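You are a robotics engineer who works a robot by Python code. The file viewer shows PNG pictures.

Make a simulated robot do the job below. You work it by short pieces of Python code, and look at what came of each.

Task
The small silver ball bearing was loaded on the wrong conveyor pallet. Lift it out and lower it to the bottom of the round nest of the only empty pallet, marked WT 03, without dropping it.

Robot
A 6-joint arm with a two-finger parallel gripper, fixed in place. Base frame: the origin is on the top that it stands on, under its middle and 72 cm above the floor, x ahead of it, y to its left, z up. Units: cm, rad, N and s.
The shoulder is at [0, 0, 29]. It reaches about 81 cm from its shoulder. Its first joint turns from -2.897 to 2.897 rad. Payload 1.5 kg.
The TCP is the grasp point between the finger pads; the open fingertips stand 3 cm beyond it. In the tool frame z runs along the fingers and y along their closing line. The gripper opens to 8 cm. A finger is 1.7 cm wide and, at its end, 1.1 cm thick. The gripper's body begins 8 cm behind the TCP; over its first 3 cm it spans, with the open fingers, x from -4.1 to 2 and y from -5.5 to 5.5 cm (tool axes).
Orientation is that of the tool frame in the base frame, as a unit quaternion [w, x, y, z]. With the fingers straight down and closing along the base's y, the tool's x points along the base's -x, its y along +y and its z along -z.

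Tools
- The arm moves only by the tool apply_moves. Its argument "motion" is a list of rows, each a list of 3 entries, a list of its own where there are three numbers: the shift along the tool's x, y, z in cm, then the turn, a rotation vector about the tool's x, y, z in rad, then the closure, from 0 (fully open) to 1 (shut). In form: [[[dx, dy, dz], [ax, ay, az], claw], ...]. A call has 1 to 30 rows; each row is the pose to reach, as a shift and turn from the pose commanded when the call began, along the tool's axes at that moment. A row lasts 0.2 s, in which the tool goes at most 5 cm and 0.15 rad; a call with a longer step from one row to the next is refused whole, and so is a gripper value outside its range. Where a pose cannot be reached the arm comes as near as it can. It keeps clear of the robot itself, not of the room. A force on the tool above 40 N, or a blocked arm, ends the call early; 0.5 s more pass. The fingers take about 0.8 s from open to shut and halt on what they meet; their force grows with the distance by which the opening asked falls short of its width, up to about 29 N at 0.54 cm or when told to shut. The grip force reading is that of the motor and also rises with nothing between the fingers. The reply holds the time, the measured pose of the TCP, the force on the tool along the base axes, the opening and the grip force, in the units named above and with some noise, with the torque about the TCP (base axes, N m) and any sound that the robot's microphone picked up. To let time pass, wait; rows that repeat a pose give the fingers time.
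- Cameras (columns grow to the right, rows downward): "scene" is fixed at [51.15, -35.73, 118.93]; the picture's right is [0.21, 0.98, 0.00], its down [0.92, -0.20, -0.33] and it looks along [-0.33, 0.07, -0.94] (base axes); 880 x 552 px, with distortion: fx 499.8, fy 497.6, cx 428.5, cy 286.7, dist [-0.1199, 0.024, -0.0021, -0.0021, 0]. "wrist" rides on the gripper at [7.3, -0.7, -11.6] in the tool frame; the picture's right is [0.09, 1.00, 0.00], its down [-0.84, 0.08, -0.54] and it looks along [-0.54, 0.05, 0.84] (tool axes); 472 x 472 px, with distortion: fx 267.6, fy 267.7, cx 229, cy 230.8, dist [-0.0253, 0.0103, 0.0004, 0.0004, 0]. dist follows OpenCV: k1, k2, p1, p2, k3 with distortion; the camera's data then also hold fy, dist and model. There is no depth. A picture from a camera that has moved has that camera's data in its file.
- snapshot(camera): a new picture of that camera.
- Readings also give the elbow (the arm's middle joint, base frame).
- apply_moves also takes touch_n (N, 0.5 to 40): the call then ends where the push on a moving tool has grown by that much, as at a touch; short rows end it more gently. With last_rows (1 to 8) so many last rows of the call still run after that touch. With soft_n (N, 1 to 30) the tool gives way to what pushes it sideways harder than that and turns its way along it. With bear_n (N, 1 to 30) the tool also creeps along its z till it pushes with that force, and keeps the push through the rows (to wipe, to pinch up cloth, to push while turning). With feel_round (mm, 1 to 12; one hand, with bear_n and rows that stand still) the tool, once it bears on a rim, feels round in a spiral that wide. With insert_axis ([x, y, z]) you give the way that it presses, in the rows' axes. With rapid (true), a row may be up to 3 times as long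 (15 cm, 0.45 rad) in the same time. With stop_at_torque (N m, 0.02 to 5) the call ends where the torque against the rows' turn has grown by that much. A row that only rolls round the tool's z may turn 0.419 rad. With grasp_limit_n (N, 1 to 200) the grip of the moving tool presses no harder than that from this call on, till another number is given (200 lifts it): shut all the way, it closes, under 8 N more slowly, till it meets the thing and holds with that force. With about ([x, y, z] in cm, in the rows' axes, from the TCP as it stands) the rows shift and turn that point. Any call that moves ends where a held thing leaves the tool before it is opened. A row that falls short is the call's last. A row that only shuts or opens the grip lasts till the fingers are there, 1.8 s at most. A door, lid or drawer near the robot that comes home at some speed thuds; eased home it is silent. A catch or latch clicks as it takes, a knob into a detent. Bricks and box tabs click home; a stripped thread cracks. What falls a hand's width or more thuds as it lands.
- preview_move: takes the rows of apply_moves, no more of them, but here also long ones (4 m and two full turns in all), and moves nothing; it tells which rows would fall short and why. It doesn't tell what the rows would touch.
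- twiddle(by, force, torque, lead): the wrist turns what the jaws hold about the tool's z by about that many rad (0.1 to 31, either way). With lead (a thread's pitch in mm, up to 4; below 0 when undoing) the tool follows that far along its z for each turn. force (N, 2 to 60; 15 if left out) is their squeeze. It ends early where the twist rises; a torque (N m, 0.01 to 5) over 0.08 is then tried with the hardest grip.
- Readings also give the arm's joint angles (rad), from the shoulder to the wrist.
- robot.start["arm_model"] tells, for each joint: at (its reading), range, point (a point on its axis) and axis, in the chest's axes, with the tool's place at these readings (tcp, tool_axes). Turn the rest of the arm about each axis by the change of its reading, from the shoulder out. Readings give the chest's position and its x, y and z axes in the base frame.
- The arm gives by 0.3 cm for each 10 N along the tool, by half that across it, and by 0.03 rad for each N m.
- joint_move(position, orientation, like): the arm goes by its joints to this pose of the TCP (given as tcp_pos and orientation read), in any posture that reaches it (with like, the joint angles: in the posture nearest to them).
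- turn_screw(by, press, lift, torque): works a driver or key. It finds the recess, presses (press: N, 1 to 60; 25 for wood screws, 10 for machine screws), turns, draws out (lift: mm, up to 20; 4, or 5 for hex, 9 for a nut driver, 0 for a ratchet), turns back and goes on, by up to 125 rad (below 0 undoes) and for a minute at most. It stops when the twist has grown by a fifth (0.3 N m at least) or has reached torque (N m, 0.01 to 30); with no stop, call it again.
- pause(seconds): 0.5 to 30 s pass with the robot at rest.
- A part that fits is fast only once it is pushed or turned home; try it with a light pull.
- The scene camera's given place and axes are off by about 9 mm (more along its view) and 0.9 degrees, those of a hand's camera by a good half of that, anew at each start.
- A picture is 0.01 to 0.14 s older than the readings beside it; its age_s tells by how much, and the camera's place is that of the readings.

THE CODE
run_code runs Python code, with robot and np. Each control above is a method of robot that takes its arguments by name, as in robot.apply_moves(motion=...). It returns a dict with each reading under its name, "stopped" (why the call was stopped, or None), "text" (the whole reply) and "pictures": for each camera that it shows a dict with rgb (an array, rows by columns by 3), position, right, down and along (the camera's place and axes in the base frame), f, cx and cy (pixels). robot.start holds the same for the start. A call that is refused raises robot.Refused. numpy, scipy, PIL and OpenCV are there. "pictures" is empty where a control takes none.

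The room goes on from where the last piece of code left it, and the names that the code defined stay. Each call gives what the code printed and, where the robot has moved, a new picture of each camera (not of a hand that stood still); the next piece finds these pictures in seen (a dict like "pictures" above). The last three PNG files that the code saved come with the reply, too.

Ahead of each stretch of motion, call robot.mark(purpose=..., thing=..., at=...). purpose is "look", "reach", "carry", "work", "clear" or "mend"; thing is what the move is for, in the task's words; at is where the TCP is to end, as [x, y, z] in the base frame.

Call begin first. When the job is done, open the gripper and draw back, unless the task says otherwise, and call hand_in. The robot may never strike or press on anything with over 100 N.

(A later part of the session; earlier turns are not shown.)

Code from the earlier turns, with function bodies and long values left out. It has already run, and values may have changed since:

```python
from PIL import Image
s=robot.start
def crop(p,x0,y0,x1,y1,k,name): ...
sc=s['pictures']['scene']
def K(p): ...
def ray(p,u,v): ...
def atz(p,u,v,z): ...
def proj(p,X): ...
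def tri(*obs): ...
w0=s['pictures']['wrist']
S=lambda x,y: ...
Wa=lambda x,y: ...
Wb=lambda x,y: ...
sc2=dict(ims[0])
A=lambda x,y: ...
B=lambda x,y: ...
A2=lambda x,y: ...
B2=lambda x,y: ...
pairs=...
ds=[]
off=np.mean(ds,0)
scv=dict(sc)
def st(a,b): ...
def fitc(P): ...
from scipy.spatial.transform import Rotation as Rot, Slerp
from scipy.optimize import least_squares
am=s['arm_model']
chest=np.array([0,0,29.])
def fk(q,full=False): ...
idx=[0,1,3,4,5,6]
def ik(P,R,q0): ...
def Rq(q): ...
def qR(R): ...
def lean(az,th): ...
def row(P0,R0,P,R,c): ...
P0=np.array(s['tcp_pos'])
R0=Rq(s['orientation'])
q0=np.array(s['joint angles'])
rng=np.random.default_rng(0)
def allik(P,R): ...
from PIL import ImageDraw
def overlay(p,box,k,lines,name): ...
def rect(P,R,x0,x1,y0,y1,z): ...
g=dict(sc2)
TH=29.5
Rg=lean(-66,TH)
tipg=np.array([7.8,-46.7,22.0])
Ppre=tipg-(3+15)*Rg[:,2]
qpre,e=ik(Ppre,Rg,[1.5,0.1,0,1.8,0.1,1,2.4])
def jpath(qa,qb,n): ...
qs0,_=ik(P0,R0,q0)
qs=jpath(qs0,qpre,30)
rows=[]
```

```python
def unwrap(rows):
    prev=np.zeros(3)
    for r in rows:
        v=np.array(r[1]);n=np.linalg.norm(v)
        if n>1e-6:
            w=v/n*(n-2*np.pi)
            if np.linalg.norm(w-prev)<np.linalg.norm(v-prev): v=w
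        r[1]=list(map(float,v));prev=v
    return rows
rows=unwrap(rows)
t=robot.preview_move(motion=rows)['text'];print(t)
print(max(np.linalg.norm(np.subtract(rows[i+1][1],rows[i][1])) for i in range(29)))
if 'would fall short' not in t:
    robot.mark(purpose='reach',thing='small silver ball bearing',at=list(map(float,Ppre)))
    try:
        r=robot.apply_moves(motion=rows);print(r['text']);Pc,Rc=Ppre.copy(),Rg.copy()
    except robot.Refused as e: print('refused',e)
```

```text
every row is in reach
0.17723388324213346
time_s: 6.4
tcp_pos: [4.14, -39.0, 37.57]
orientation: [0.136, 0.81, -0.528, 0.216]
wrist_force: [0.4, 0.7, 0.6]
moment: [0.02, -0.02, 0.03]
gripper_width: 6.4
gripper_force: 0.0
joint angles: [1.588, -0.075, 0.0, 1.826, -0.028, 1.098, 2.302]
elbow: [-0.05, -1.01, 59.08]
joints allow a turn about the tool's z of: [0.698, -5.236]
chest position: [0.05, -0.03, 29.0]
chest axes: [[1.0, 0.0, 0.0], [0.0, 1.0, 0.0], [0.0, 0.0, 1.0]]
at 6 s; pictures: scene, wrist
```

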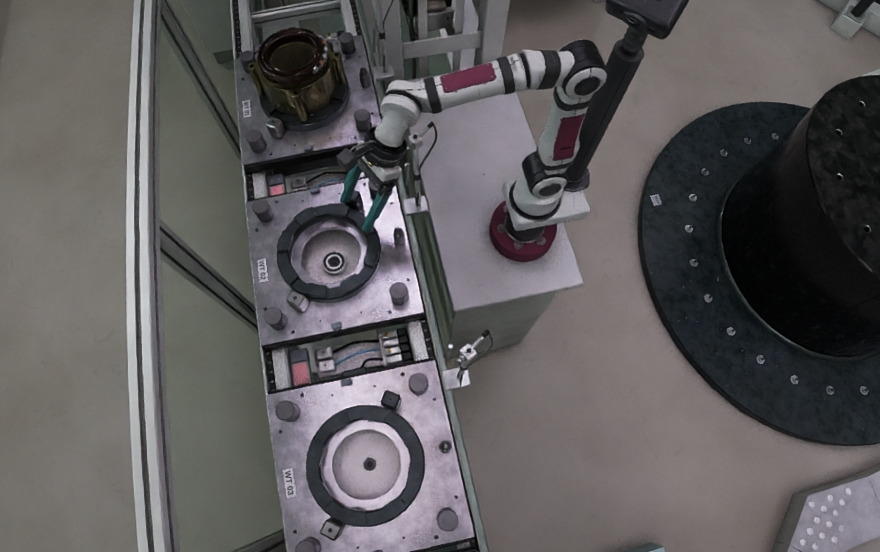

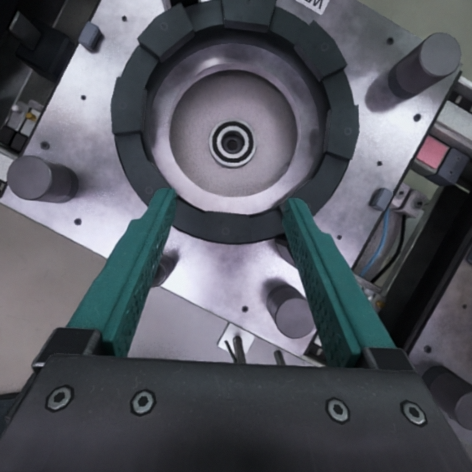

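```python
def avg(cam,n=6):
    rs=[robot.snapshot(camera=cam) for i in range(n)]
    ims=[r['pictures'][cam] for r in rs]
    p=dict(ims[-1]);p['rgb']=np.mean([i['rgb'].astype(float) for i in ims],0).round().astype(np.uint8)
    for k in('position','right','down','along'): p[k]=np.mean([i[k] for i in ims],0)
    return p,rs[-1]
w1,rr=avg('wrist');print(rr['text']);print({k:v for k,v in w1.items() if k!='rgb'})
s1,_=avg('scene')
def gam(p,g=.7):
    q=dict(p);q['rgb']=(255*(p['rgb']/255.)**g).astype(np.uint8);return q
crop(gam(w1),0,0,472,380,3,'a.png')
crop(gam(w1),150,50,320,230,6,'b.png')
crop(gam(s1),320,70,460,245,6,'c.png')
```

```text
taken
{'position': array([  4.95, -39.2 ,  51.24]), 'right': array([-0.8781, -0.4772,  0.037 ]), 'down': array([-0.4748,  0.8781,  0.0585]), 'along': array([-0.0605,  0.0338, -0.9976]), 'f': 267.6, 'cx': 229.0, 'cy': 230.8, 'fy': 267.7, 'dist': array([-0.0253,  0.0103,  0.0004,  0.0004,  0.    ]), 'model': 'radial', 'age_s': 0.03}
at 6 s; pictures: a.png, b.png, c.png
```

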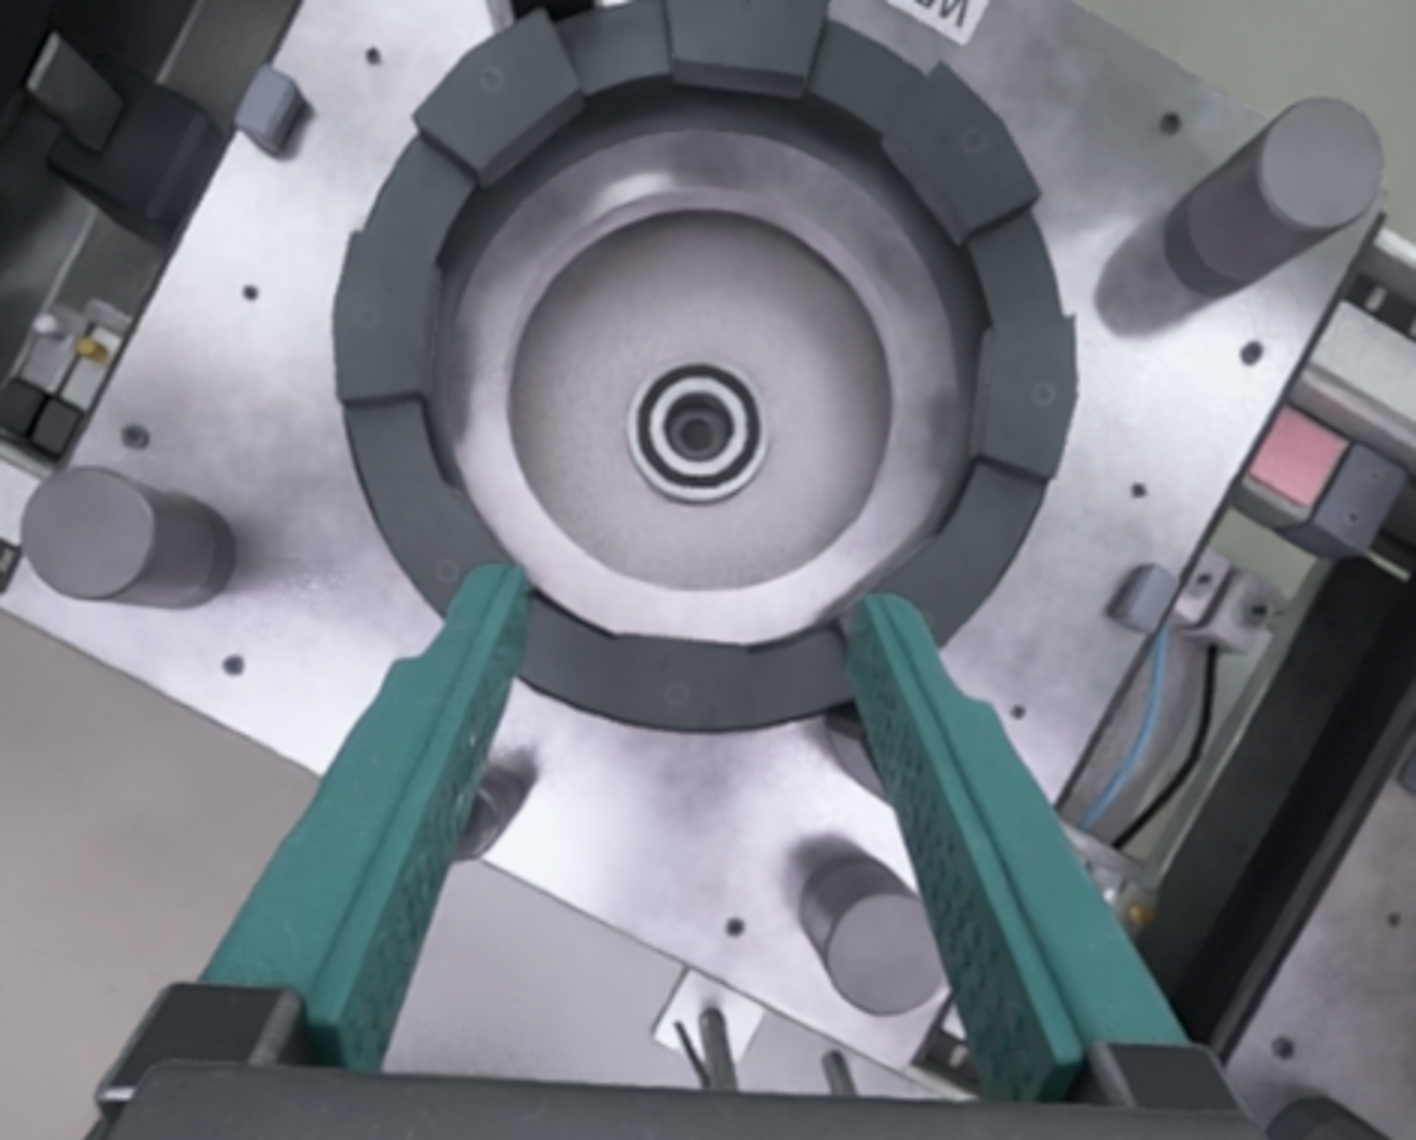

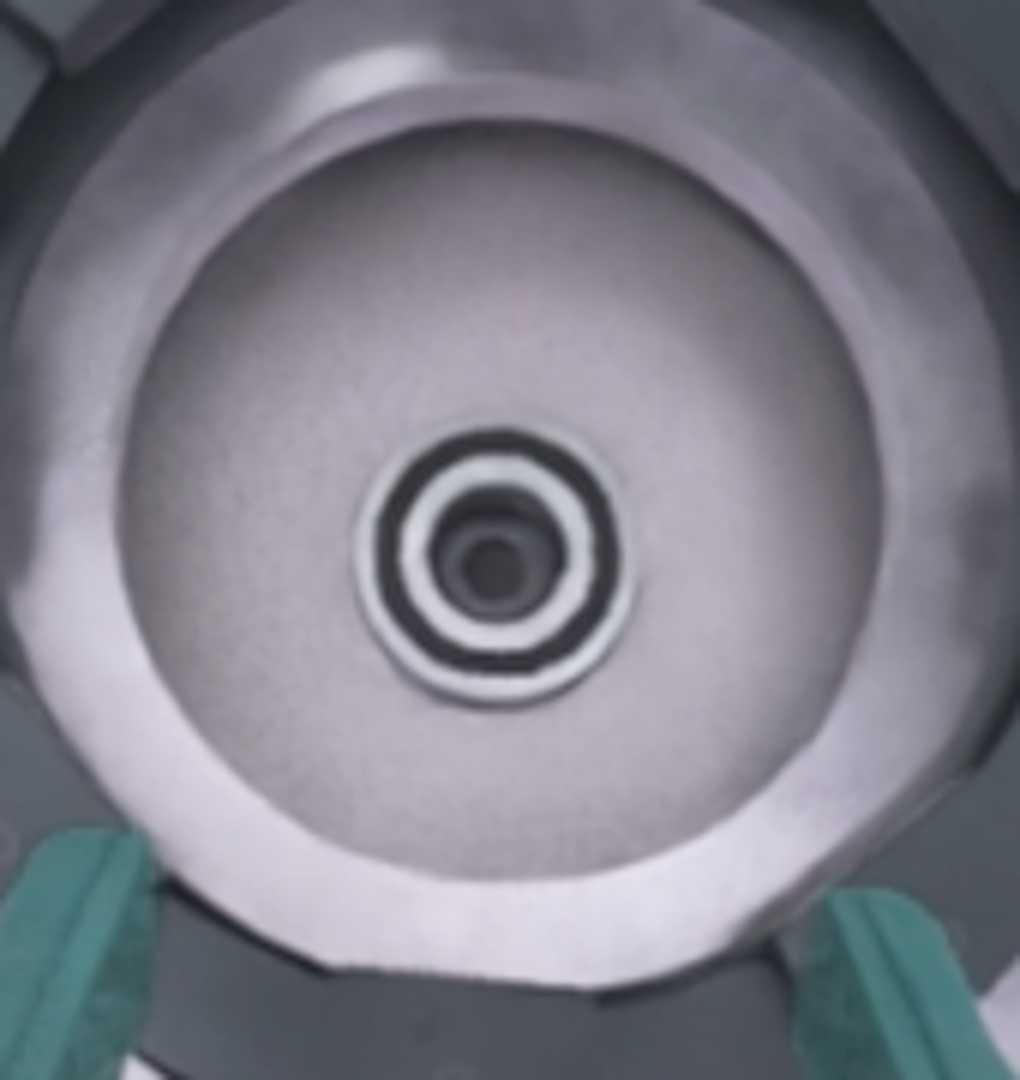

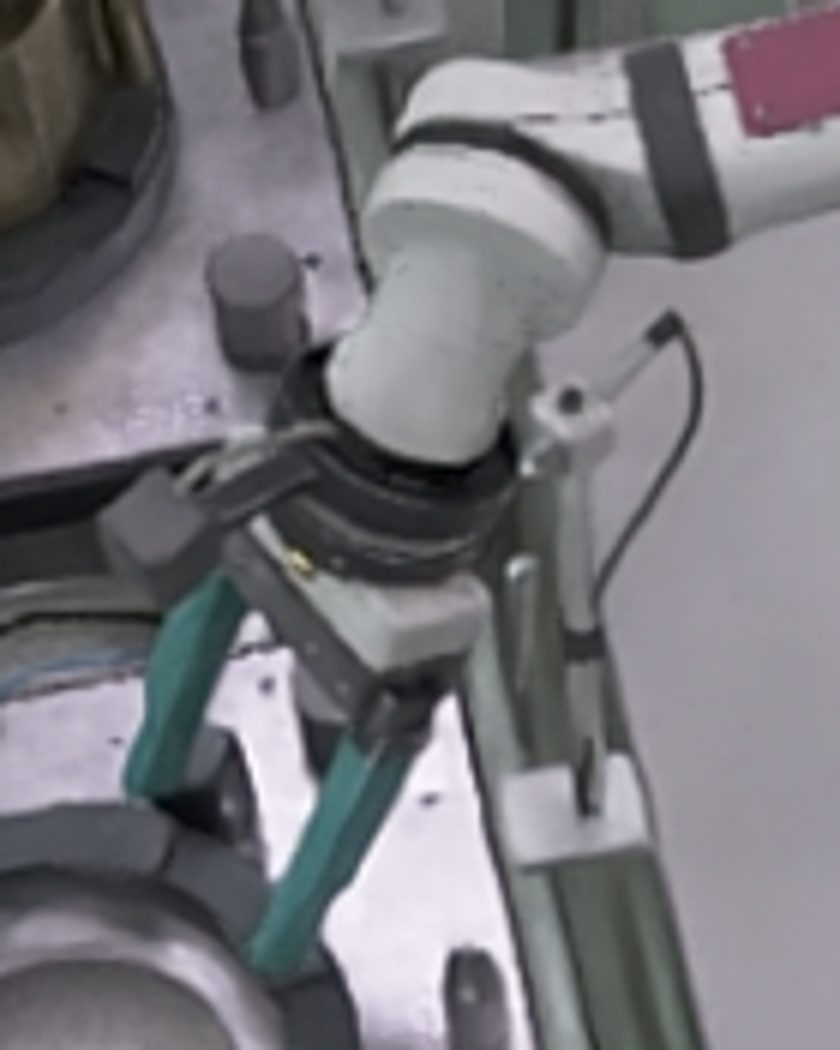

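```python
W3=lambda x,y:(x/3-.33,y/3-.33)
W6=lambda x,y:(150+x/6-.42,50+y/6-.42)
print('tcp from cam',w1['position']-Rq(r['orientation'])@[7.3,-.7,-11.6], w0['position']-R0@[7.3,-.7,-11.6]-P0)
print('rot err',Rot.from_matrix(Rq(r['orientation'])@Rg.T).as_rotvec(), 'fk',fk(r['joint angles'])[0])
holesW=[(374,55),(250,292),(135,436),(233,664),(735,927),(1018,712),(1138,490),(1252,352),(1171,123)]
for h in holesW: print(h,atz(w1,*W3(*h),26.2).round(2))
M=[((402,778),(374,55)),((605,737),(250,292)),((749,736),(135,436)),((840,574),(233,664)),((757,191),(735,927)),((497,143),(1018,712)),((313,179),(1138,490)),((182,184),(1252,352)),((84,325),(1171,123)),((793,628),(88,533)),((683,92),(886,953)),((103,210),(1321,162))]
for a,b in M: print(tri((sc,*A(*a)),(w1,*W3(*b))))
print('brg',tri((sc,*A2(575,598)),(w1,*W6(497,552))))
for h in [(490,78),(365,315),(447,570),(677,692),(1043,393),(973,139)]: print(h,atz(w1,*W3(*h),29.5).round(2))
for h in [(600,95),(866,270),(934,597),(98,430),(283,165),(420,955),(750,885)]: print(h,(atz(sc,*B2(*h),29.5)-off).round(2))
```

```text
tcp from cam [  4.15443784 -38.87023227  37.54334588] [ 0.01177076  0.09462177 -0.15537823]
rot err [ 0.00199236 -0.00762365 -0.00138703] fk [  4.1525134  -38.85242258  37.47507639]
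(374, 55) [ 20.82 -50.67  26.2 ]
(250, 292) [ 20.84 -42.71  26.2 ]
(135, 436) [ 21.91 -37.24  26.2 ]
(233, 664) [ 16.2  -32.48  26.2 ]
(735, 927) [ -1.46 -32.5   26.2 ]
(1018, 712) [ -6.12 -42.84  26.2 ]
(1138, 490) [ -6.04 -50.82  26.2 ]
(1252, 352) [ -7.12 -56.38  26.2 ]
(1171, 123) [ -1.3  -61.12  26.2 ]
(array([ 21.11, -50.82,  25.75]), [0.06, 0.06])
(array([ 21.14, -42.76,  25.72]), [0.02, 0.02])
(array([ 22.27, -37.22,  25.67]), [0.02, 0.02])
(array([ 16.42, -32.4 ,  25.74]), [0.04, 0.04])
(array([ -1.64, -32.33,  25.26]), [0.09, 0.09])
(array([ -6.86, -43.02,  24.42]), [0.09, 0.09])
(array([ -6.01, -50.83,  25.98]), [0.14, 0.14])
(array([ -7.  , -56.35,  26.1 ]), [0.16, 0.16])
(array([ -1.22, -61.15,  26.03]), [0.14, 0.14])
(array([ 19.6 , -34.7 ,  29.54]), [0.04, 0.04])
(array([ -5.02, -34.6 ,  28.67]), [0.09, 0.09])
(array([ -4.18, -58.83,  29.99]), [0.23, 0.23])
brg (array([  7.5 , -46.84,  21.72]), [0.08, 0.08])
(490, 78) [ 15.86 -50.13  29.5 ]
(365, 315) [ 15.86 -43.17  29.5 ]
(447, 570) [ 10.87 -38.3   29.5 ]
(677, 692) [  3.91 -38.35  29.5 ]
(1043, 393) [ -0.96 -50.25  29.5 ]
(973, 139) [  4.02 -55.13  29.5 ]
(600, 95) [ -0.68 -43.26  29.5 ]
(866, 270) [  4.26 -38.3   29.5 ]
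(934, 597) [ 11.31 -38.27  29.5 ]
(98, 430) [  4.22 -55.24  29.5 ]
(283, 165) [ -0.6  -50.36  29.5 ]
(420, 955) [ 16.26 -50.28  29.5 ]
(750, 885) [ 16.28 -43.25  29.5 ]
at 6 s; pictures: none, as the robot has not moved
```

```python
# landmarks live on the WT02 pallet; obs: (view, pallet index, name, uv)
views={'sc':sc,'w0':w0,'w1':w1}
obs=[]
names=['h1','h2','h3','h4','h5','h6','h7','h8','h9','h10','h11']
for n,(a,b) in zip(names,pairs): obs+= [('sc',0,n,A(*a)),('sc',1,n,B(*b))]
for n,h in zip(['h10','h9','h8','h7','h5','h3','h2','h1','h6'],holesW): obs.append(('w1',0,n,W3(*h)))
obs+=[('w0',1,'h4',Wb(110,198)[1:]),('w0',1,'h5',Wb(380,435)[1:]),('w0',1,'cA',Wb(383,157)[1:]),('sc',1,'cA',S(300,481)[1:]),('sc',0,'cA',A(763,42)),
('w0',0,'cB',Wa(258,455)[1:]),('sc',0,'cB',S(236,195)[1:]),('sc',1,'cB',B(1096,960)),
('w0',1,'p1',Wb(146,381)[1:]),('sc',1,'p1',B(817,187)),('sc',0,'p1',A(683,92)),('w1',0,'p1',W3(886,953)),
('sc',0,'p2',A(793,626)),('sc',1,'p2',B(963,876)),('w1',0,'p2',W3(88,533)),('sc',0,'p3',A(103,210)),('sc',1,'p3',B(155,328)),('w1',0,'p3',W3(1321,162)),
('w0',1,'sens',Wb(135,735)[1:]),('sc',1,'sens',S(503,422)[1:]),
('sc',0,'brg',A2(575,598)),('w1',0,'brg',W6(497,552)),('w1',0,'screw',W6(494,570)),('sc',1,'screw',B2(558,514)),
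('sc',0,'blk',A(556,146)),('sc',1,'blk',B(677,270)),('sc',0,'grey',A(274,664)),('sc',1,'grey',B(376,926))]
for i,(a,b) in enumerate([((490,78),(420,955)),((365,315),(750,885)),((447,570),(934,597)),((677,692),(866,270)),((1043,393),(283,165)),((973,139),(98,430))]):
    obs+=[('w1',0,'r%d'%i,W3(*a)),('sc',1,'r%d'%i,B2(*b))]
def corr(p,c):
    q=dict(p);M=np.array([p['right'],p['down'],p['along']]).T
    q['position']=np.array(p['position'])+M@c[:3];M2=M@Rot.from_rotvec(c[3:6]).as_matrix()
    q['right'],q['down'],q['along']=M2.T;return q
def ba(obs,extra=None):
    L=sorted({o[2] for o in obs});X0=[]
    for n in L:
        o=[o for o in obs if o[2]==n][0];X0.append(atz(views[o[0]],*o[3],43 if n=='sens' else 26)-o[1]*off)
    def f(x):
        V={k:corr(v,x[:6] if k[0]=='s' else x[6:12]) for k,v in views.items()};X=x[15:].reshape(-1,3);res=[]
        for v,k,n,uv in obs: res+=list((proj(V[v],X[L.index(n)]+k*x[12:15])[0]-uv)/(0.4 if v[0]=='s' else 0.9))
        res+=list(x[:3]/[.5,.5,.8])+list(x[3:6]/.009)+list(x[6:9]/.3)+list(x[9:12]/.005)+[x[14]/.02]
        hz=[X[L.index(n)][2] for n in names];res+=list((hz-np.mean(hz))/.03)
        if extra: res+=extra(x)
        return np.array(res)
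    o=least_squares(f,np.r_[np.zeros(12),off,np.ravel(X0)],loss='soft_l1')
    sd=np.sqrt(np.diag(np.linalg.inv(o.jac.T@o.jac)))
    print('rms',np.sqrt(np.mean(o.fun**2)),'cs',o.x[:6].round(3),'cw',o.x[6:12].round(3),'off',o.x[12:15].round(2))
    D=dict(zip(L,o.x[15:].reshape(-1,3)))
    for n,e in zip(L,sd[15:].reshape(-1,3)): print(n,D[n].round(2),e.round(2))
    return o.x,D
x,D=ba(obs)
P1=w1['position']-Rq(r['orientation'])@[7.3,-.7,-11.5];R1=Rq(r['orientation'])
def fingers(P,R,w): 
    return [(rect(P,R,-.85,.85,sg*w/2,sg*(w/2+1.1),z),c) for sg in(-1,1) for z,c in((3,'red'),(0,'yellow'))]
overlay(gam(corr(w1,x[6:12])),(90,150,370,300),4,fingers(P1,R1,6.4),'a.png')
overlay(gam(corr(s1,x[:6])),(320,130,430,245),8,fingers(P1,R1,6.4),'b.png')
```

```text
rms 0.3632702140979541 cs [ 0.051 -0.191 -0.024 -0.001 -0.003 -0.001] cw [ 0.043 -0.154  0.007  0.002 -0.004  0.002] off [41.74  0.1  -0.  ]
blk [ -2.38 -40.31  30.9 ] [0.24 0.19 0.47]
brg [  7.58 -46.92  22.25] [0.17 0.2  0.51]
cA [ -8.47 -30.97  25.98] [0.28 0.19 0.46]
cB [ 23.65 -30.96  25.96] [0.11 0.11 0.45]
grey [ 16.99 -54.3   30.31] [0.13 0.24 0.45]
h1 [ -7.05 -56.52  26.09] [0.28 0.29 0.42]
h10 [ 21.09 -50.94  26.09] [0.12 0.2  0.42]
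h11 [ 16.45 -61.28  26.09] [0.16 0.3  0.42]
h2 [ -5.96 -50.97  26.09] [0.27 0.25 0.42]
h3 [ -5.99 -42.99  26.09] [0.26 0.21 0.42]
h4 [ -7.08 -37.43  26.09] [0.27 0.19 0.42]
h5 [ -1.3  -32.63  26.09] [0.22 0.16 0.42]
h6 [ -1.22 -61.32  26.09] [0.25 0.32 0.42]
h7 [ 16.4  -32.6   26.09] [0.1  0.11 0.42]
h8 [ 22.21 -37.41  26.09] [0.1  0.11 0.42]
h9 [ 21.09 -42.91  26.09] [0.1  0.14 0.42]
p1 [ -4.37 -34.92  29.95] [0.25 0.17 0.42]
p2 [ 19.47 -34.91  29.95] [0.1 0.1 0.4]
p3 [ -4.18 -58.88  30.18] [0.27 0.32 0.43]
r0 [ 16.11 -50.5   29.21] [0.14 0.21 0.44]
r1 [ 16.09 -43.42  29.3 ] [0.13 0.15 0.46]
r2 [ 11.09 -38.45  29.18] [0.14 0.14 0.56]
r3 [  4.02 -38.5   29.28] [0.19 0.16 1.57]
r4 [ -0.92 -50.64  29.  ] [0.24 0.26 0.51]
r5 [  4.04 -55.53  29.16] [0.2  0.28 0.46]
screw [  7.59 -46.96  20.96] [0.16 0.23 0.89]
sens [ -5.55 -26.41  43.23] [0.27 0.19 0.35]
at 6 s; pictures: a.png, b.png
```

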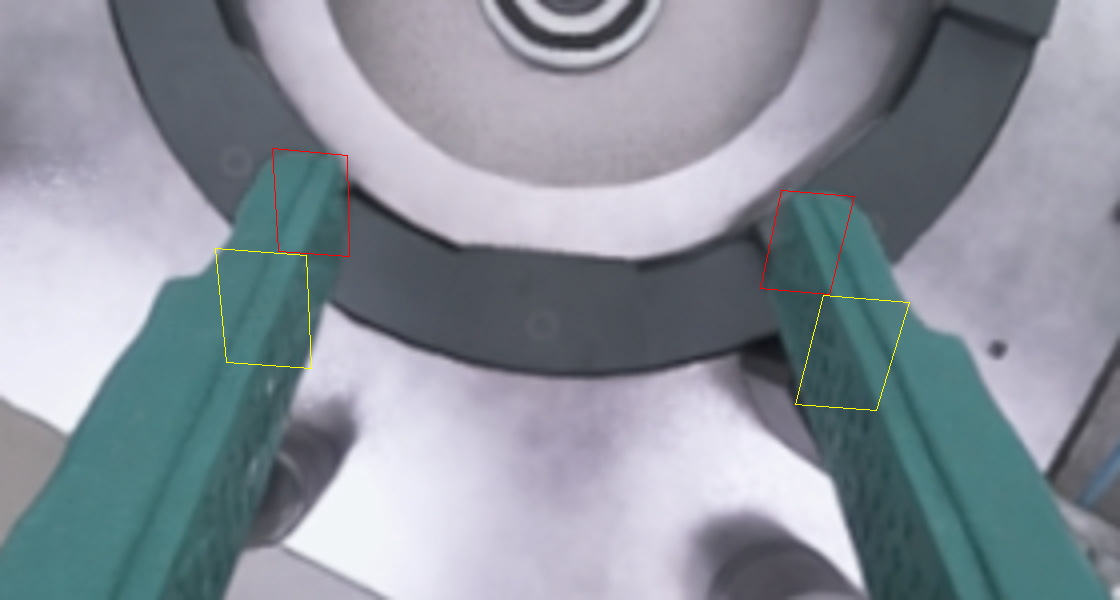

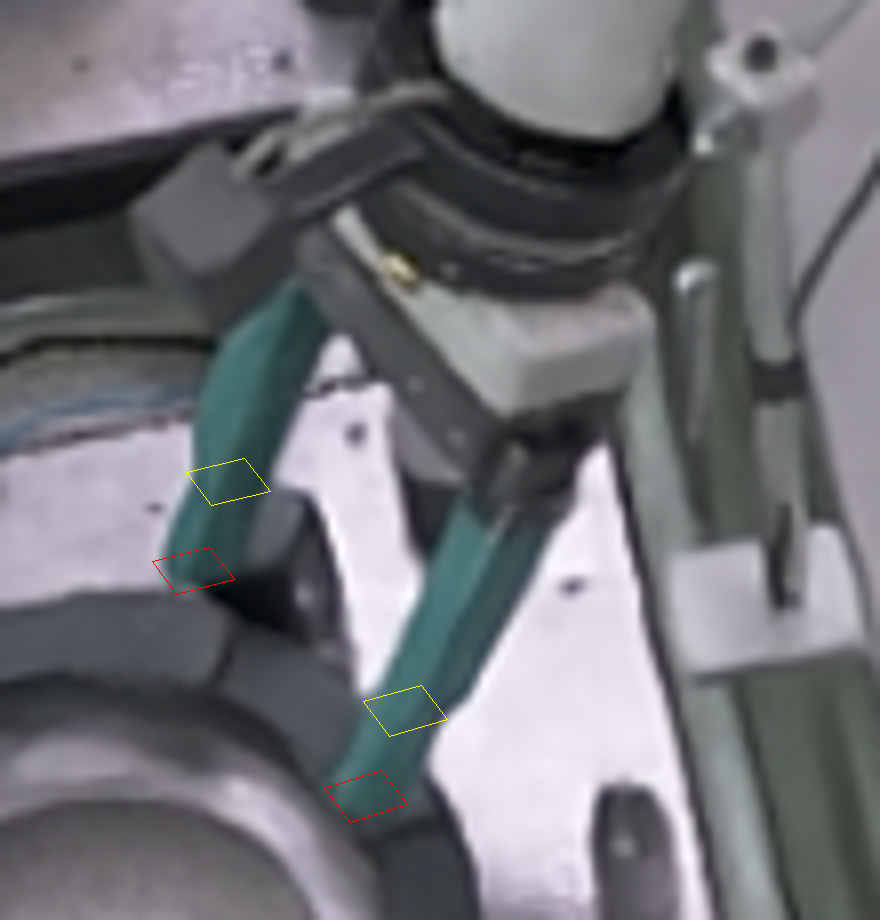

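```python
Ra=np.array(am['tool_axes']).T;Pa=np.array(am['tcp'])+chest
def camM(p): 
    U,_,Vt=np.linalg.svd(np.array([p['right'],p['down'],p['along']]).T);return U@Vt
Cp=Ra.T@(w0['position']-Pa);CR=Ra.T@camM(w0);print(Cp)
def pose(p):
    R=camM(p)@CR.T;return p['position']-R@Cp,R
def show(p):
    P,R=pose(p);z=R[:,2]
    print('tcp',P.round(2),'tip',(P+3*z).round(2),'lean',np.degrees(np.arccos(-z[2])).round(2),'az',np.degrees(np.arctan2(z[1],z[0])).round(1),'y tilt',np.degrees(R[2,1]).round(2),'servo',(P+R@[-4.1,0,-8]).round(2))
show(w1)
for th in (28,28.5,29,29.5):
    R=lean(-42,th);P=np.array([49.53,-47.05,21.85])-3*R[:,2]
    print(th,robot.preview_move(motion=[row(Pc,Rc,P-12*R[:,2],R,.2),row(Pc,Rc,P,R,.2)])['text'])
def go(P,R,c,n,ease=True,**kw):
    global Pc,Rc
    sl=Slerp([0,1],Rot.from_matrix([Rc,R]));ts=np.arange(1,n+1)/n
    if ease: ts=np.clip(.5*ts+.5*(3*ts**2-2*ts**3),0,1)
    rows=[row(Pc,Rc,Pc+(P-Pc)*t,sl(t).as_matrix(),c) for t in ts]
    r=robot.apply_moves(motion=rows,**kw);print(r['text']);Pc,Rc=P.copy(),R.copy();return r
TH=29.2
Rg=lean(-66,TH);u=np.array([np.cos(np.radians(-66)),np.sin(np.radians(-66)),0])
tipg=np.array([7.58,-46.92,21.85])+.3*u
Pm=tipg-(3+6.5)*Rg[:,2]
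robot.mark(purpose='reach',thing='small silver ball bearing',at=list(map(float,Pm)))
r=go(Pm,Rg,.25,7)
w2,_=avg('wrist');s2,_=avg('scene');show(w2);print(Pm)
crop(gam(w2),0,0,472,380,3,'a.png')
crop(gam(w2),150,90,320,260,6,'b.png')
crop(gam(s2),290,120,430,295,6,'c.png')
```

```text
[  7.317908  -0.55793  -11.494226]
tcp [  4.28 -38.74  37.63] tip [  4.9  -40.08  35.02] lean 29.55 az -65.1 y tilt -0.55 servo [  1.18 -31.89  42.56]
28 every row is in reach
28.5 every row is in reach
29 every row is in reach
29.5 every row is in reach
time_s: 8.2
tcp_pos: [5.9, -43.05, 30.08]
orientation: [0.136, 0.812, -0.527, 0.212]
wrist_force: [0.1, 0.3, -0.5]
moment: [0.02, 0.0, 0.02]
gripper_width: 6.03
gripper_force: 0.1
joint angles: [1.529, 0.11, 0.0, 1.885, 0.08, 0.801, 2.375]
elbow: [0.33, -6.49, 58.44]
joints allow a turn about the tool's z of: [0.524, -5.411]
chest position: [0.05, -0.03, 29.0]
chest axes: [[1.0, 0.0, 0.0], [0.0, 1.0, 0.0], [0.0, 0.0, 1.0]]
tcp [  5.98 -42.94  30.11] tip [  6.59 -44.27  27.5 ] lean 29.28 az -65.5 y tilt -0.24 servo [  2.91 -36.11  35.09]
[  5.81693219 -42.96008487  30.14275973]
at 8 s; pictures: scene, wrist, a.png, b.png, c.png
```

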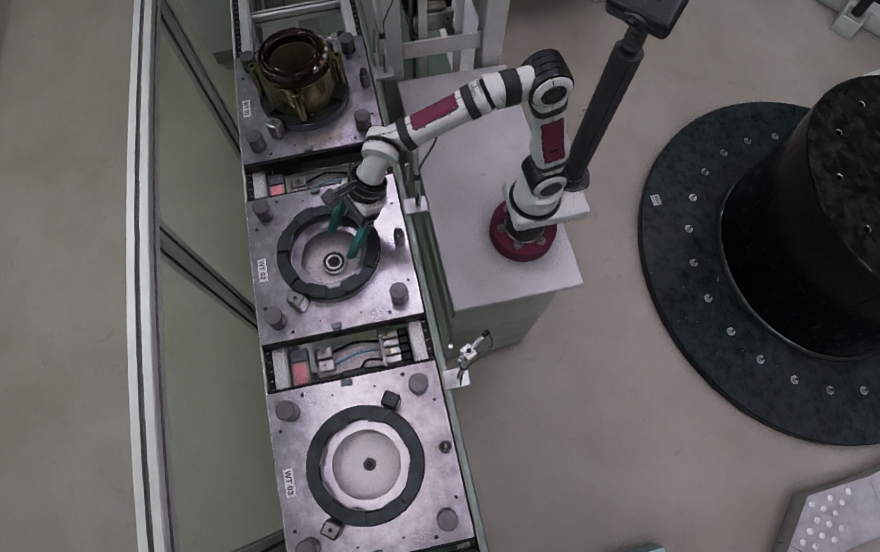

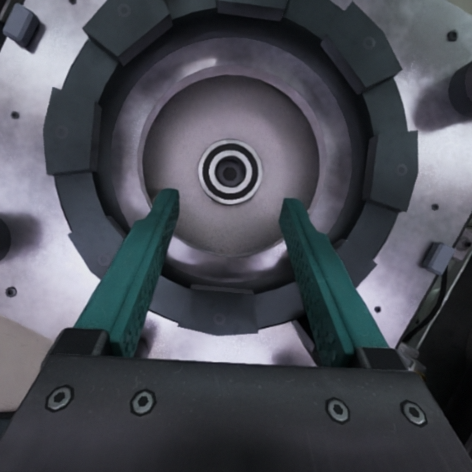

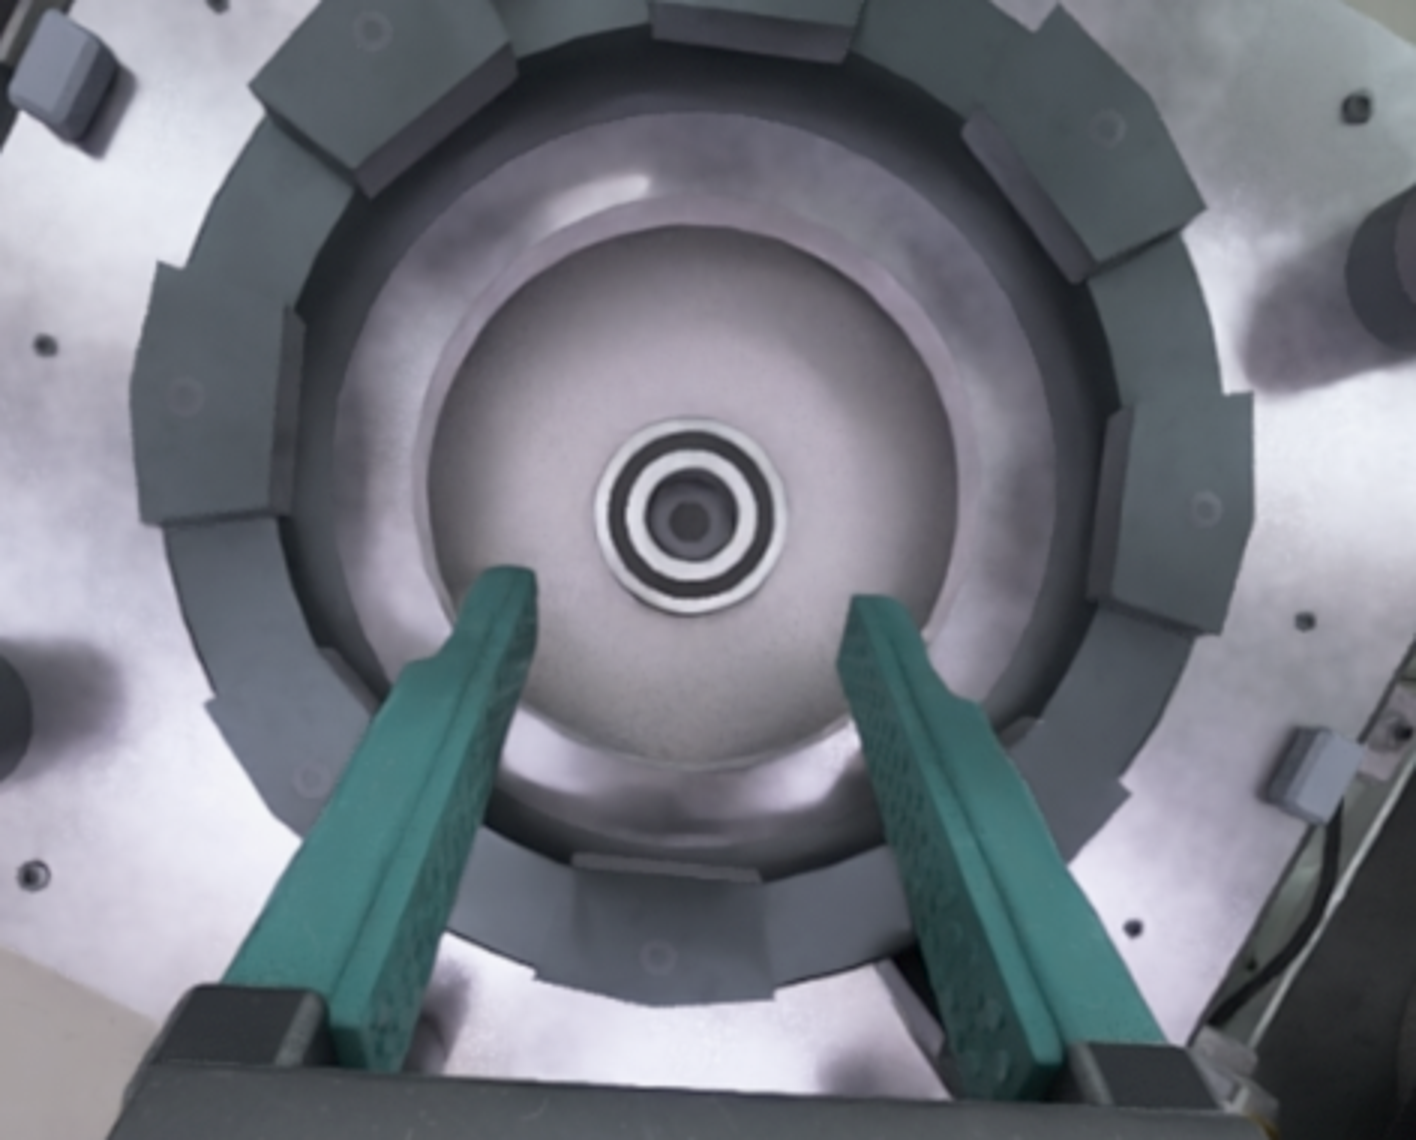

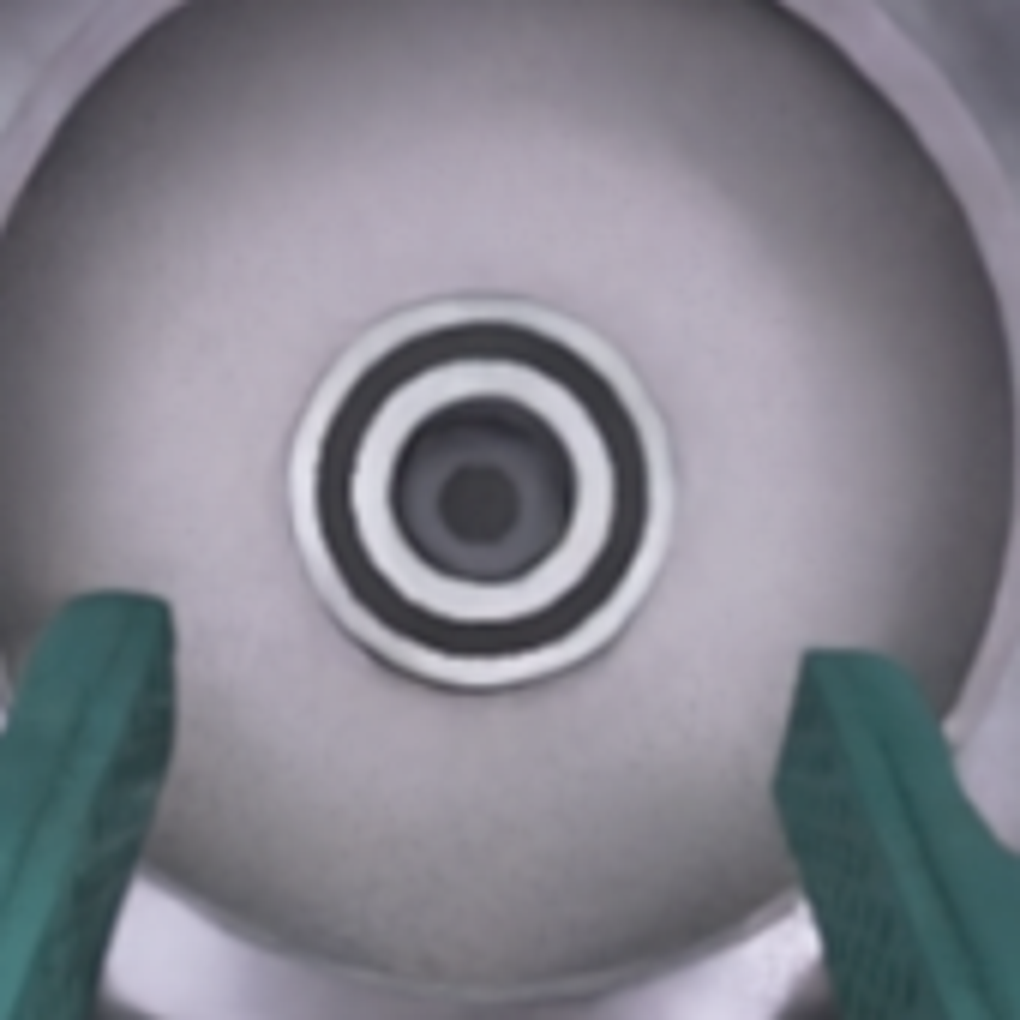

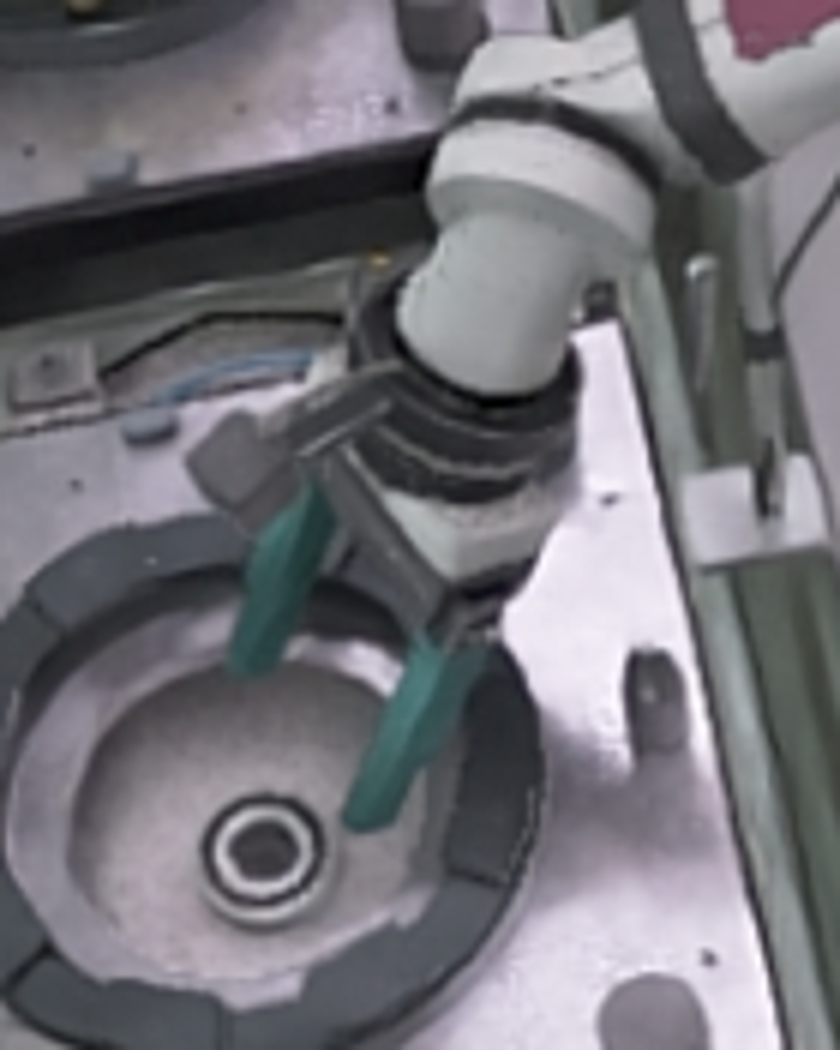

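```python
views['w2']=w2
W6b=lambda x,y:(150+x/6-.42,90+y/6-.42)
obs2=obs+[('w2',0,n,W3(*h)) for n,h in [('h9',(45,346)),('h8',(33,876)),('h3',(1133,928)),('h2',(1304,621)),('h6',(1356,108)),('r0',(373,30)),('r1',(185,397)),('r2',(311,780)),('r3',(658,958)),('r4',(1206,509)),('r5',(1107,129))]]+[('w2',0,'brg',W6b(483,490)),('w2',0,'screw',W6b(479,503))]
x,D=ba(obs2)
from scipy.ndimage import map_coordinates
def ringfit(p,c,z,r0,sign,dr=.25,angs=None):
    g=p['rgb'].astype(float).mean(2);pts=[]
    for a in (np.linspace(0,2*np.pi,48,endpoint=False) if angs is None else angs):
        rs=np.linspace(r0-dr,r0+dr,41);X=np.c_[c[0]+rs*np.cos(a),c[1]+rs*np.sin(a),np.full(41,z)]
        uv=proj(p,X);v=map_coordinates(g,[uv[:,1],uv[:,0]],order=3);d=np.clip(sign*np.gradient(v),0,None)**3
        pts.append((X*d[:,None]).sum(0)/d.sum())
    P=np.array(pts)[:,:2];a=np.c_[2*P,np.ones(len(P))];c=np.linalg.lstsq(a,(P**2).sum(1),rcond=None)[0]
    return c[:2].round(2),round(float(np.sqrt(c[2]+c[0]**2+c[1]**2)),3)
W1,W2,SC=corr(w1,x[6:12]),corr(w2,x[6:12]),corr(sc2,x[:6])
for z in (21.5,22,22.5,23):
    print(z,[(ringfit(p,atz(p,*uv,z),z,2.15,1),ringfit(p,atz(p,*uv,z),z,1.7,-1)[1]) for p,uv in((W1,W6(497,552)),(W2,W6b(483,490)))])
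print('OD',np.linalg.norm(atz(W2,*W6b(290,485),22.3)-atz(W2,*W6b(675,495),22.3)))
P2,R2=pose(w2)
overlay(gam(W2),(130,150,330,290),6,fingers(P2,R2,6.03),'a.png')
overlay(gam(corr(s2,x[:6])),(310,170,400,280),9,fingers(P2,R2,6.03),'b.png')
overlay(gam(SC,.5),(560,225,640,280),12,[(rect(Pa,Ra,-4.1,2,-1.5,1.5,-8),'red'),(rect(Pa,Ra,-4.1,2,-1.5,1.5,-11),'yellow')],'c.png')
```

```text
rms 9.44112268751511 cs [ 0.172 -0.203 -0.344 -0.001 -0.004 -0.001] cw [ 0.118 -0.093  0.09   0.004 -0.004  0.003] off [41.97  0.11 -0.  ]
blk [ -2.52 -40.35  30.69] [0.18 0.16 0.42]
brg [  7.51 -47.02  22.03] [0.13 0.15 0.4 ]
cA [ -8.64 -30.96  25.75] [0.19 0.19 0.37]
cB [ 23.66 -30.94  25.74] [0.1  0.1  0.37]
grey [ 16.97 -54.42  30.13] [0.13 0.16 0.39]
h1 [ -7.22 -56.66  25.86] [0.2  0.21 0.33]
h10 [ 21.09 -51.04  25.86] [0.12 0.13 0.33]
h11 [ 16.42 -61.45  25.87] [0.16 0.18 0.33]
h2 [ -6.12 -51.09  25.87] [0.19 0.19 0.33]
h3 [ -6.16 -43.05  25.86] [0.18 0.17 0.33]
h4 [ -7.24 -37.46  25.86] [0.18 0.18 0.33]
h5 [ -1.42 -32.63  25.86] [0.15 0.15 0.33]
h6 [ -1.34 -61.49  25.86] [0.19 0.21 0.33]
h7 [ 16.37 -32.6   25.87] [0.1  0.1  0.33]
h8 [ 22.16 -37.42  25.85] [0.11 0.09 0.33]
h9 [ 21.12 -42.97  25.87] [0.1  0.1  0.33]
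p1 [ -4.51 -34.92  29.74] [0.17 0.16 0.35]
p2 [ 19.46 -34.92  29.76] [0.1  0.09 0.34]
p3 [ -4.34 -59.01  29.99] [0.21 0.24 0.37]
r0 [ 16.06 -50.58  29.07] [0.14 0.14 0.34]
r1 [ 16.05 -43.46  29.07] [0.13 0.11 0.34]
r2 [ 11.02 -38.47  29.11] [0.12 0.12 0.34]
r3 [  3.93 -38.51  29.17] [0.13 0.14 0.35]
r4 [ -1.04 -50.64  29.07] [0.19 0.19 0.38]
r5 [  3.96 -55.64  29.02] [0.17 0.19 0.35]
screw [  7.52 -47.06  20.7 ] [0.14 0.19 0.83]
sens [ -5.71 -26.35  43.11] [0.18 0.17 0.32]
21.5 [((array([  7.53, -47.13]), 2.262), 1.755), ((array([  7.55, -47.13]), 2.287), 1.764)]
22 [((array([  7.48, -47.  ]), 2.224), 1.726), ((array([  7.53, -47.05]), 2.235), 1.724)]
22.5 [((array([  7.44, -46.87]), 2.186), 1.696), ((array([  7.51, -46.97]), 2.184), 1.684)]
23 [((array([  7.39, -46.74]), 2.148), 1.666), ((array([  7.49, -46.89]), 2.132), 1.644)]
OD 5.075196529551514
at 8 s; pictures: a.png, b.png, c.png
```

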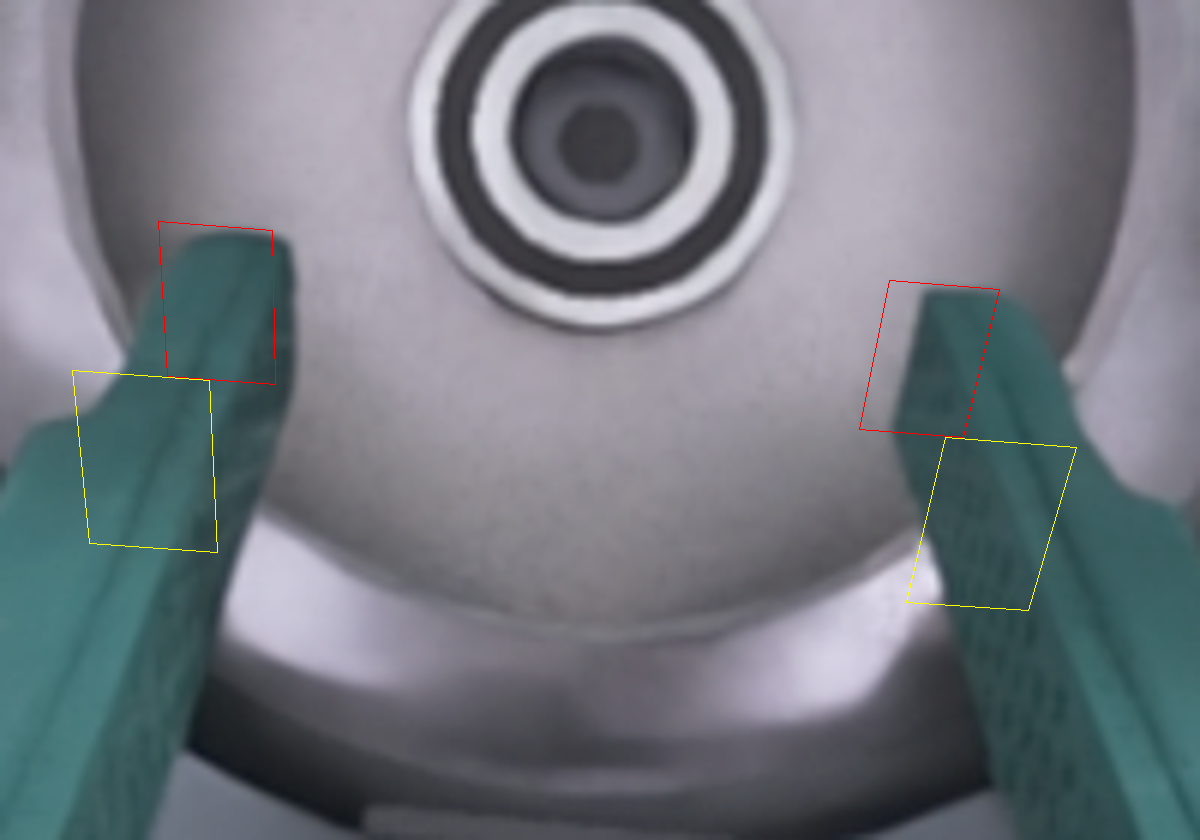

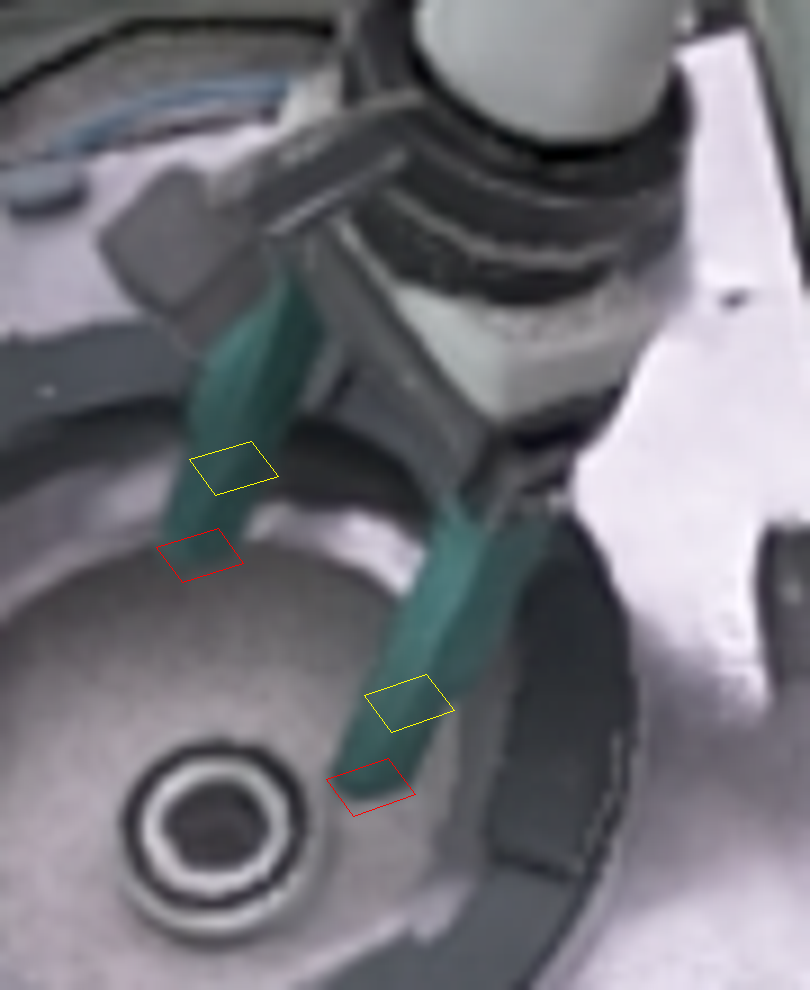

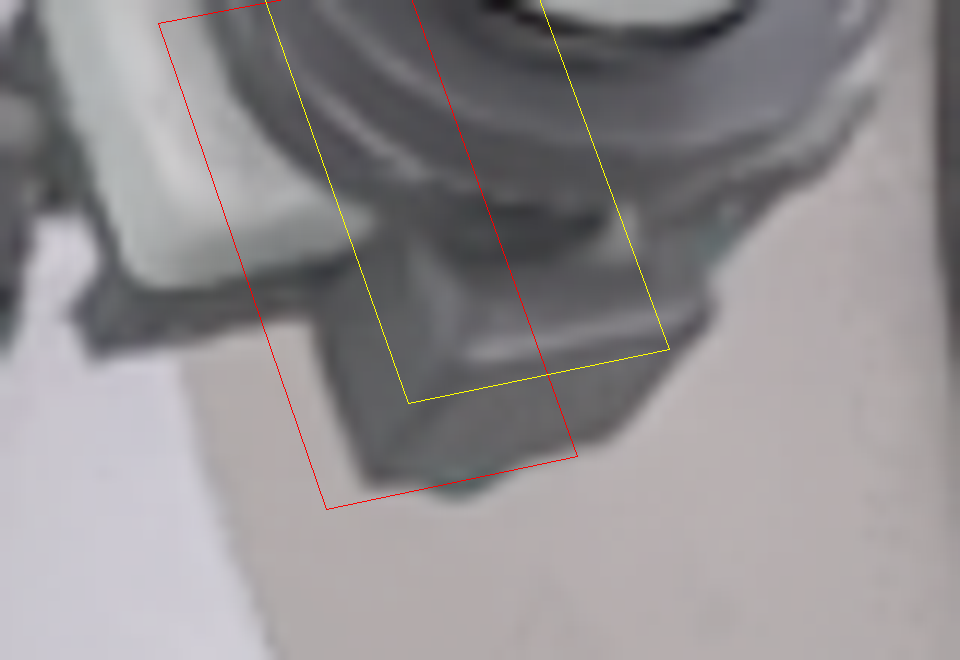

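```python
obs2=[(v,k,'h7' if (v,n)==('w2','h8') else n,uv) for v,k,n,uv in obs2]
F6=lambda x,y:np.array([130+x/6-.42,150+y/6-.42])
def extra(x):
    W=corr(w2,x[6:12]);res=[]
    for t,uv in [((.8,3.015,2.95),F6(922,292)),((-.8,3.015,2.95),F6(893,435)),((.8,-3.015,2.95),F6(291,238))]:
        res+=list((proj(W,P2+R2@t)[0]-uv)/[.7,1.5])
    Sx=corr(sc,x[:6])
    for t,uv in [((.8,-3.9,2.95),(355,801)),((-.8,-3.9,2.95),(402,786))]:
        res+=list((proj(Sx,P2+R2@t)[0]-[310+uv[0]/9-.44,170+uv[1]/9-.44])/.8)
    return res
x,D=ba(obs2,extra)
W1,W2,SC=corr(w1,x[6:12]),corr(w2,x[6:12]),corr(sc2,x[:6])
for z in (22,22.5):
    print(z,[(ringfit(p,atz(p,*uv,z),z,2.2,1),ringfit(p,atz(p,*uv,z),z,1.7,-1)[1]) for p,uv in((W1,W6(497,552)),(W2,W6b(483,490)),(SC,A2(575,598)))])
def circ(c,r,z): return [(c[0]+r*np.cos(a),c[1]+r*np.sin(a),z) for a in np.linspace(0,2*np.pi,50)]
b=D['brg']
overlay(gam(W2),(130,120,330,290),6,fingers(P2,R2,6.03)+[(circ(b,2.6,b[2]),'cyan')],'a.png')
overlay(gam(SC),(312,242,356,286),20,[(circ(b,2.6,b[2]),'cyan'),(circ(b,2.6,b[2]-1.5),'red')],'b.png')
overlay(gam(SC,.5),(560,225,640,280),12,[(rect(Pa,Ra,-4.1,2,-1.5,1.5,-8),'red'),(rect(Pa,Ra,-4.1,2,-1.5,1.5,-11),'yellow')],'c.png')
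```

```text
rms 0.4394422346764578 cs [ 0.145 -0.088  0.469 -0.002 -0.004 -0.001] cw [-0.162 -0.145  0.389  0.005 -0.002  0.003] off [41.64  0.1  -0.  ]
blk [ -2.23 -40.31  30.55] [0.11 0.09 0.3 ]
brg [  7.73 -46.94  21.96] [0.06 0.08 0.27]
cA [ -8.29 -31.    25.66] [0.11 0.1  0.23]
cB [ 23.75 -30.98  25.7 ] [0.07 0.08 0.23]
grey [ 17.11 -54.27  30.02] [0.07 0.1  0.28]
h1 [ -6.9  -56.5   25.76] [0.1  0.11 0.16]
h10 [ 21.2  -50.92  25.76] [0.07 0.07 0.16]
h11 [ 16.57 -61.25  25.76] [0.09 0.1  0.16]
h2 [ -5.78 -50.97  25.76] [0.09 0.09 0.16]
h3 [ -5.81 -42.99  25.75] [0.08 0.08 0.16]
h4 [ -6.91 -37.44  25.76] [0.09 0.09 0.16]
h5 [ -1.13 -32.65  25.76] [0.08 0.08 0.16]
h6 [ -1.05 -61.29  25.76] [0.09 0.11 0.16]
h7 [ 16.51 -32.62  25.76] [0.05 0.06 0.16]
h8 [ 22.32 -37.42  25.75] [0.06 0.06 0.16]
h9 [ 21.21 -42.91  25.76] [0.06 0.05 0.16]
p1 [ -4.19 -34.92  29.64] [0.09 0.08 0.21]
p2 [ 19.58 -34.92  29.61] [0.06 0.06 0.18]
p3 [ -4.03 -58.82  29.89] [0.11 0.16 0.24]
r0 [ 16.23 -50.47  28.88] [0.08 0.08 0.19]
r1 [ 16.22 -43.4   28.86] [0.08 0.05 0.2 ]
r2 [ 11.22 -38.44  28.89] [0.06 0.06 0.22]
r3 [  4.18 -38.48  28.93] [0.05 0.07 0.23]
r4 [ -0.77 -50.55  28.84] [0.11 0.11 0.25]
r5 [  4.21 -55.5   28.83] [0.07 0.12 0.21]
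screw [  7.74 -46.98  20.59] [0.06 0.14 0.77]
sens [ -5.38 -26.42  42.94] [0.11 0.1  0.16]
22 [((array([  7.69, -46.89]), 2.202), 1.708), ((array([  7.75, -46.95]), 2.204), 1.7), ((array([  7.79, -46.93]), 2.198), 1.707)]
22.5 [((array([  7.64, -46.75]), 2.164), 1.679), ((array([  7.73, -46.87]), 2.152), 1.66), ((array([  8.02, -46.87]), 2.186), 1.698)]
at 8 s; pictures: a.png, b.png, c.png
```

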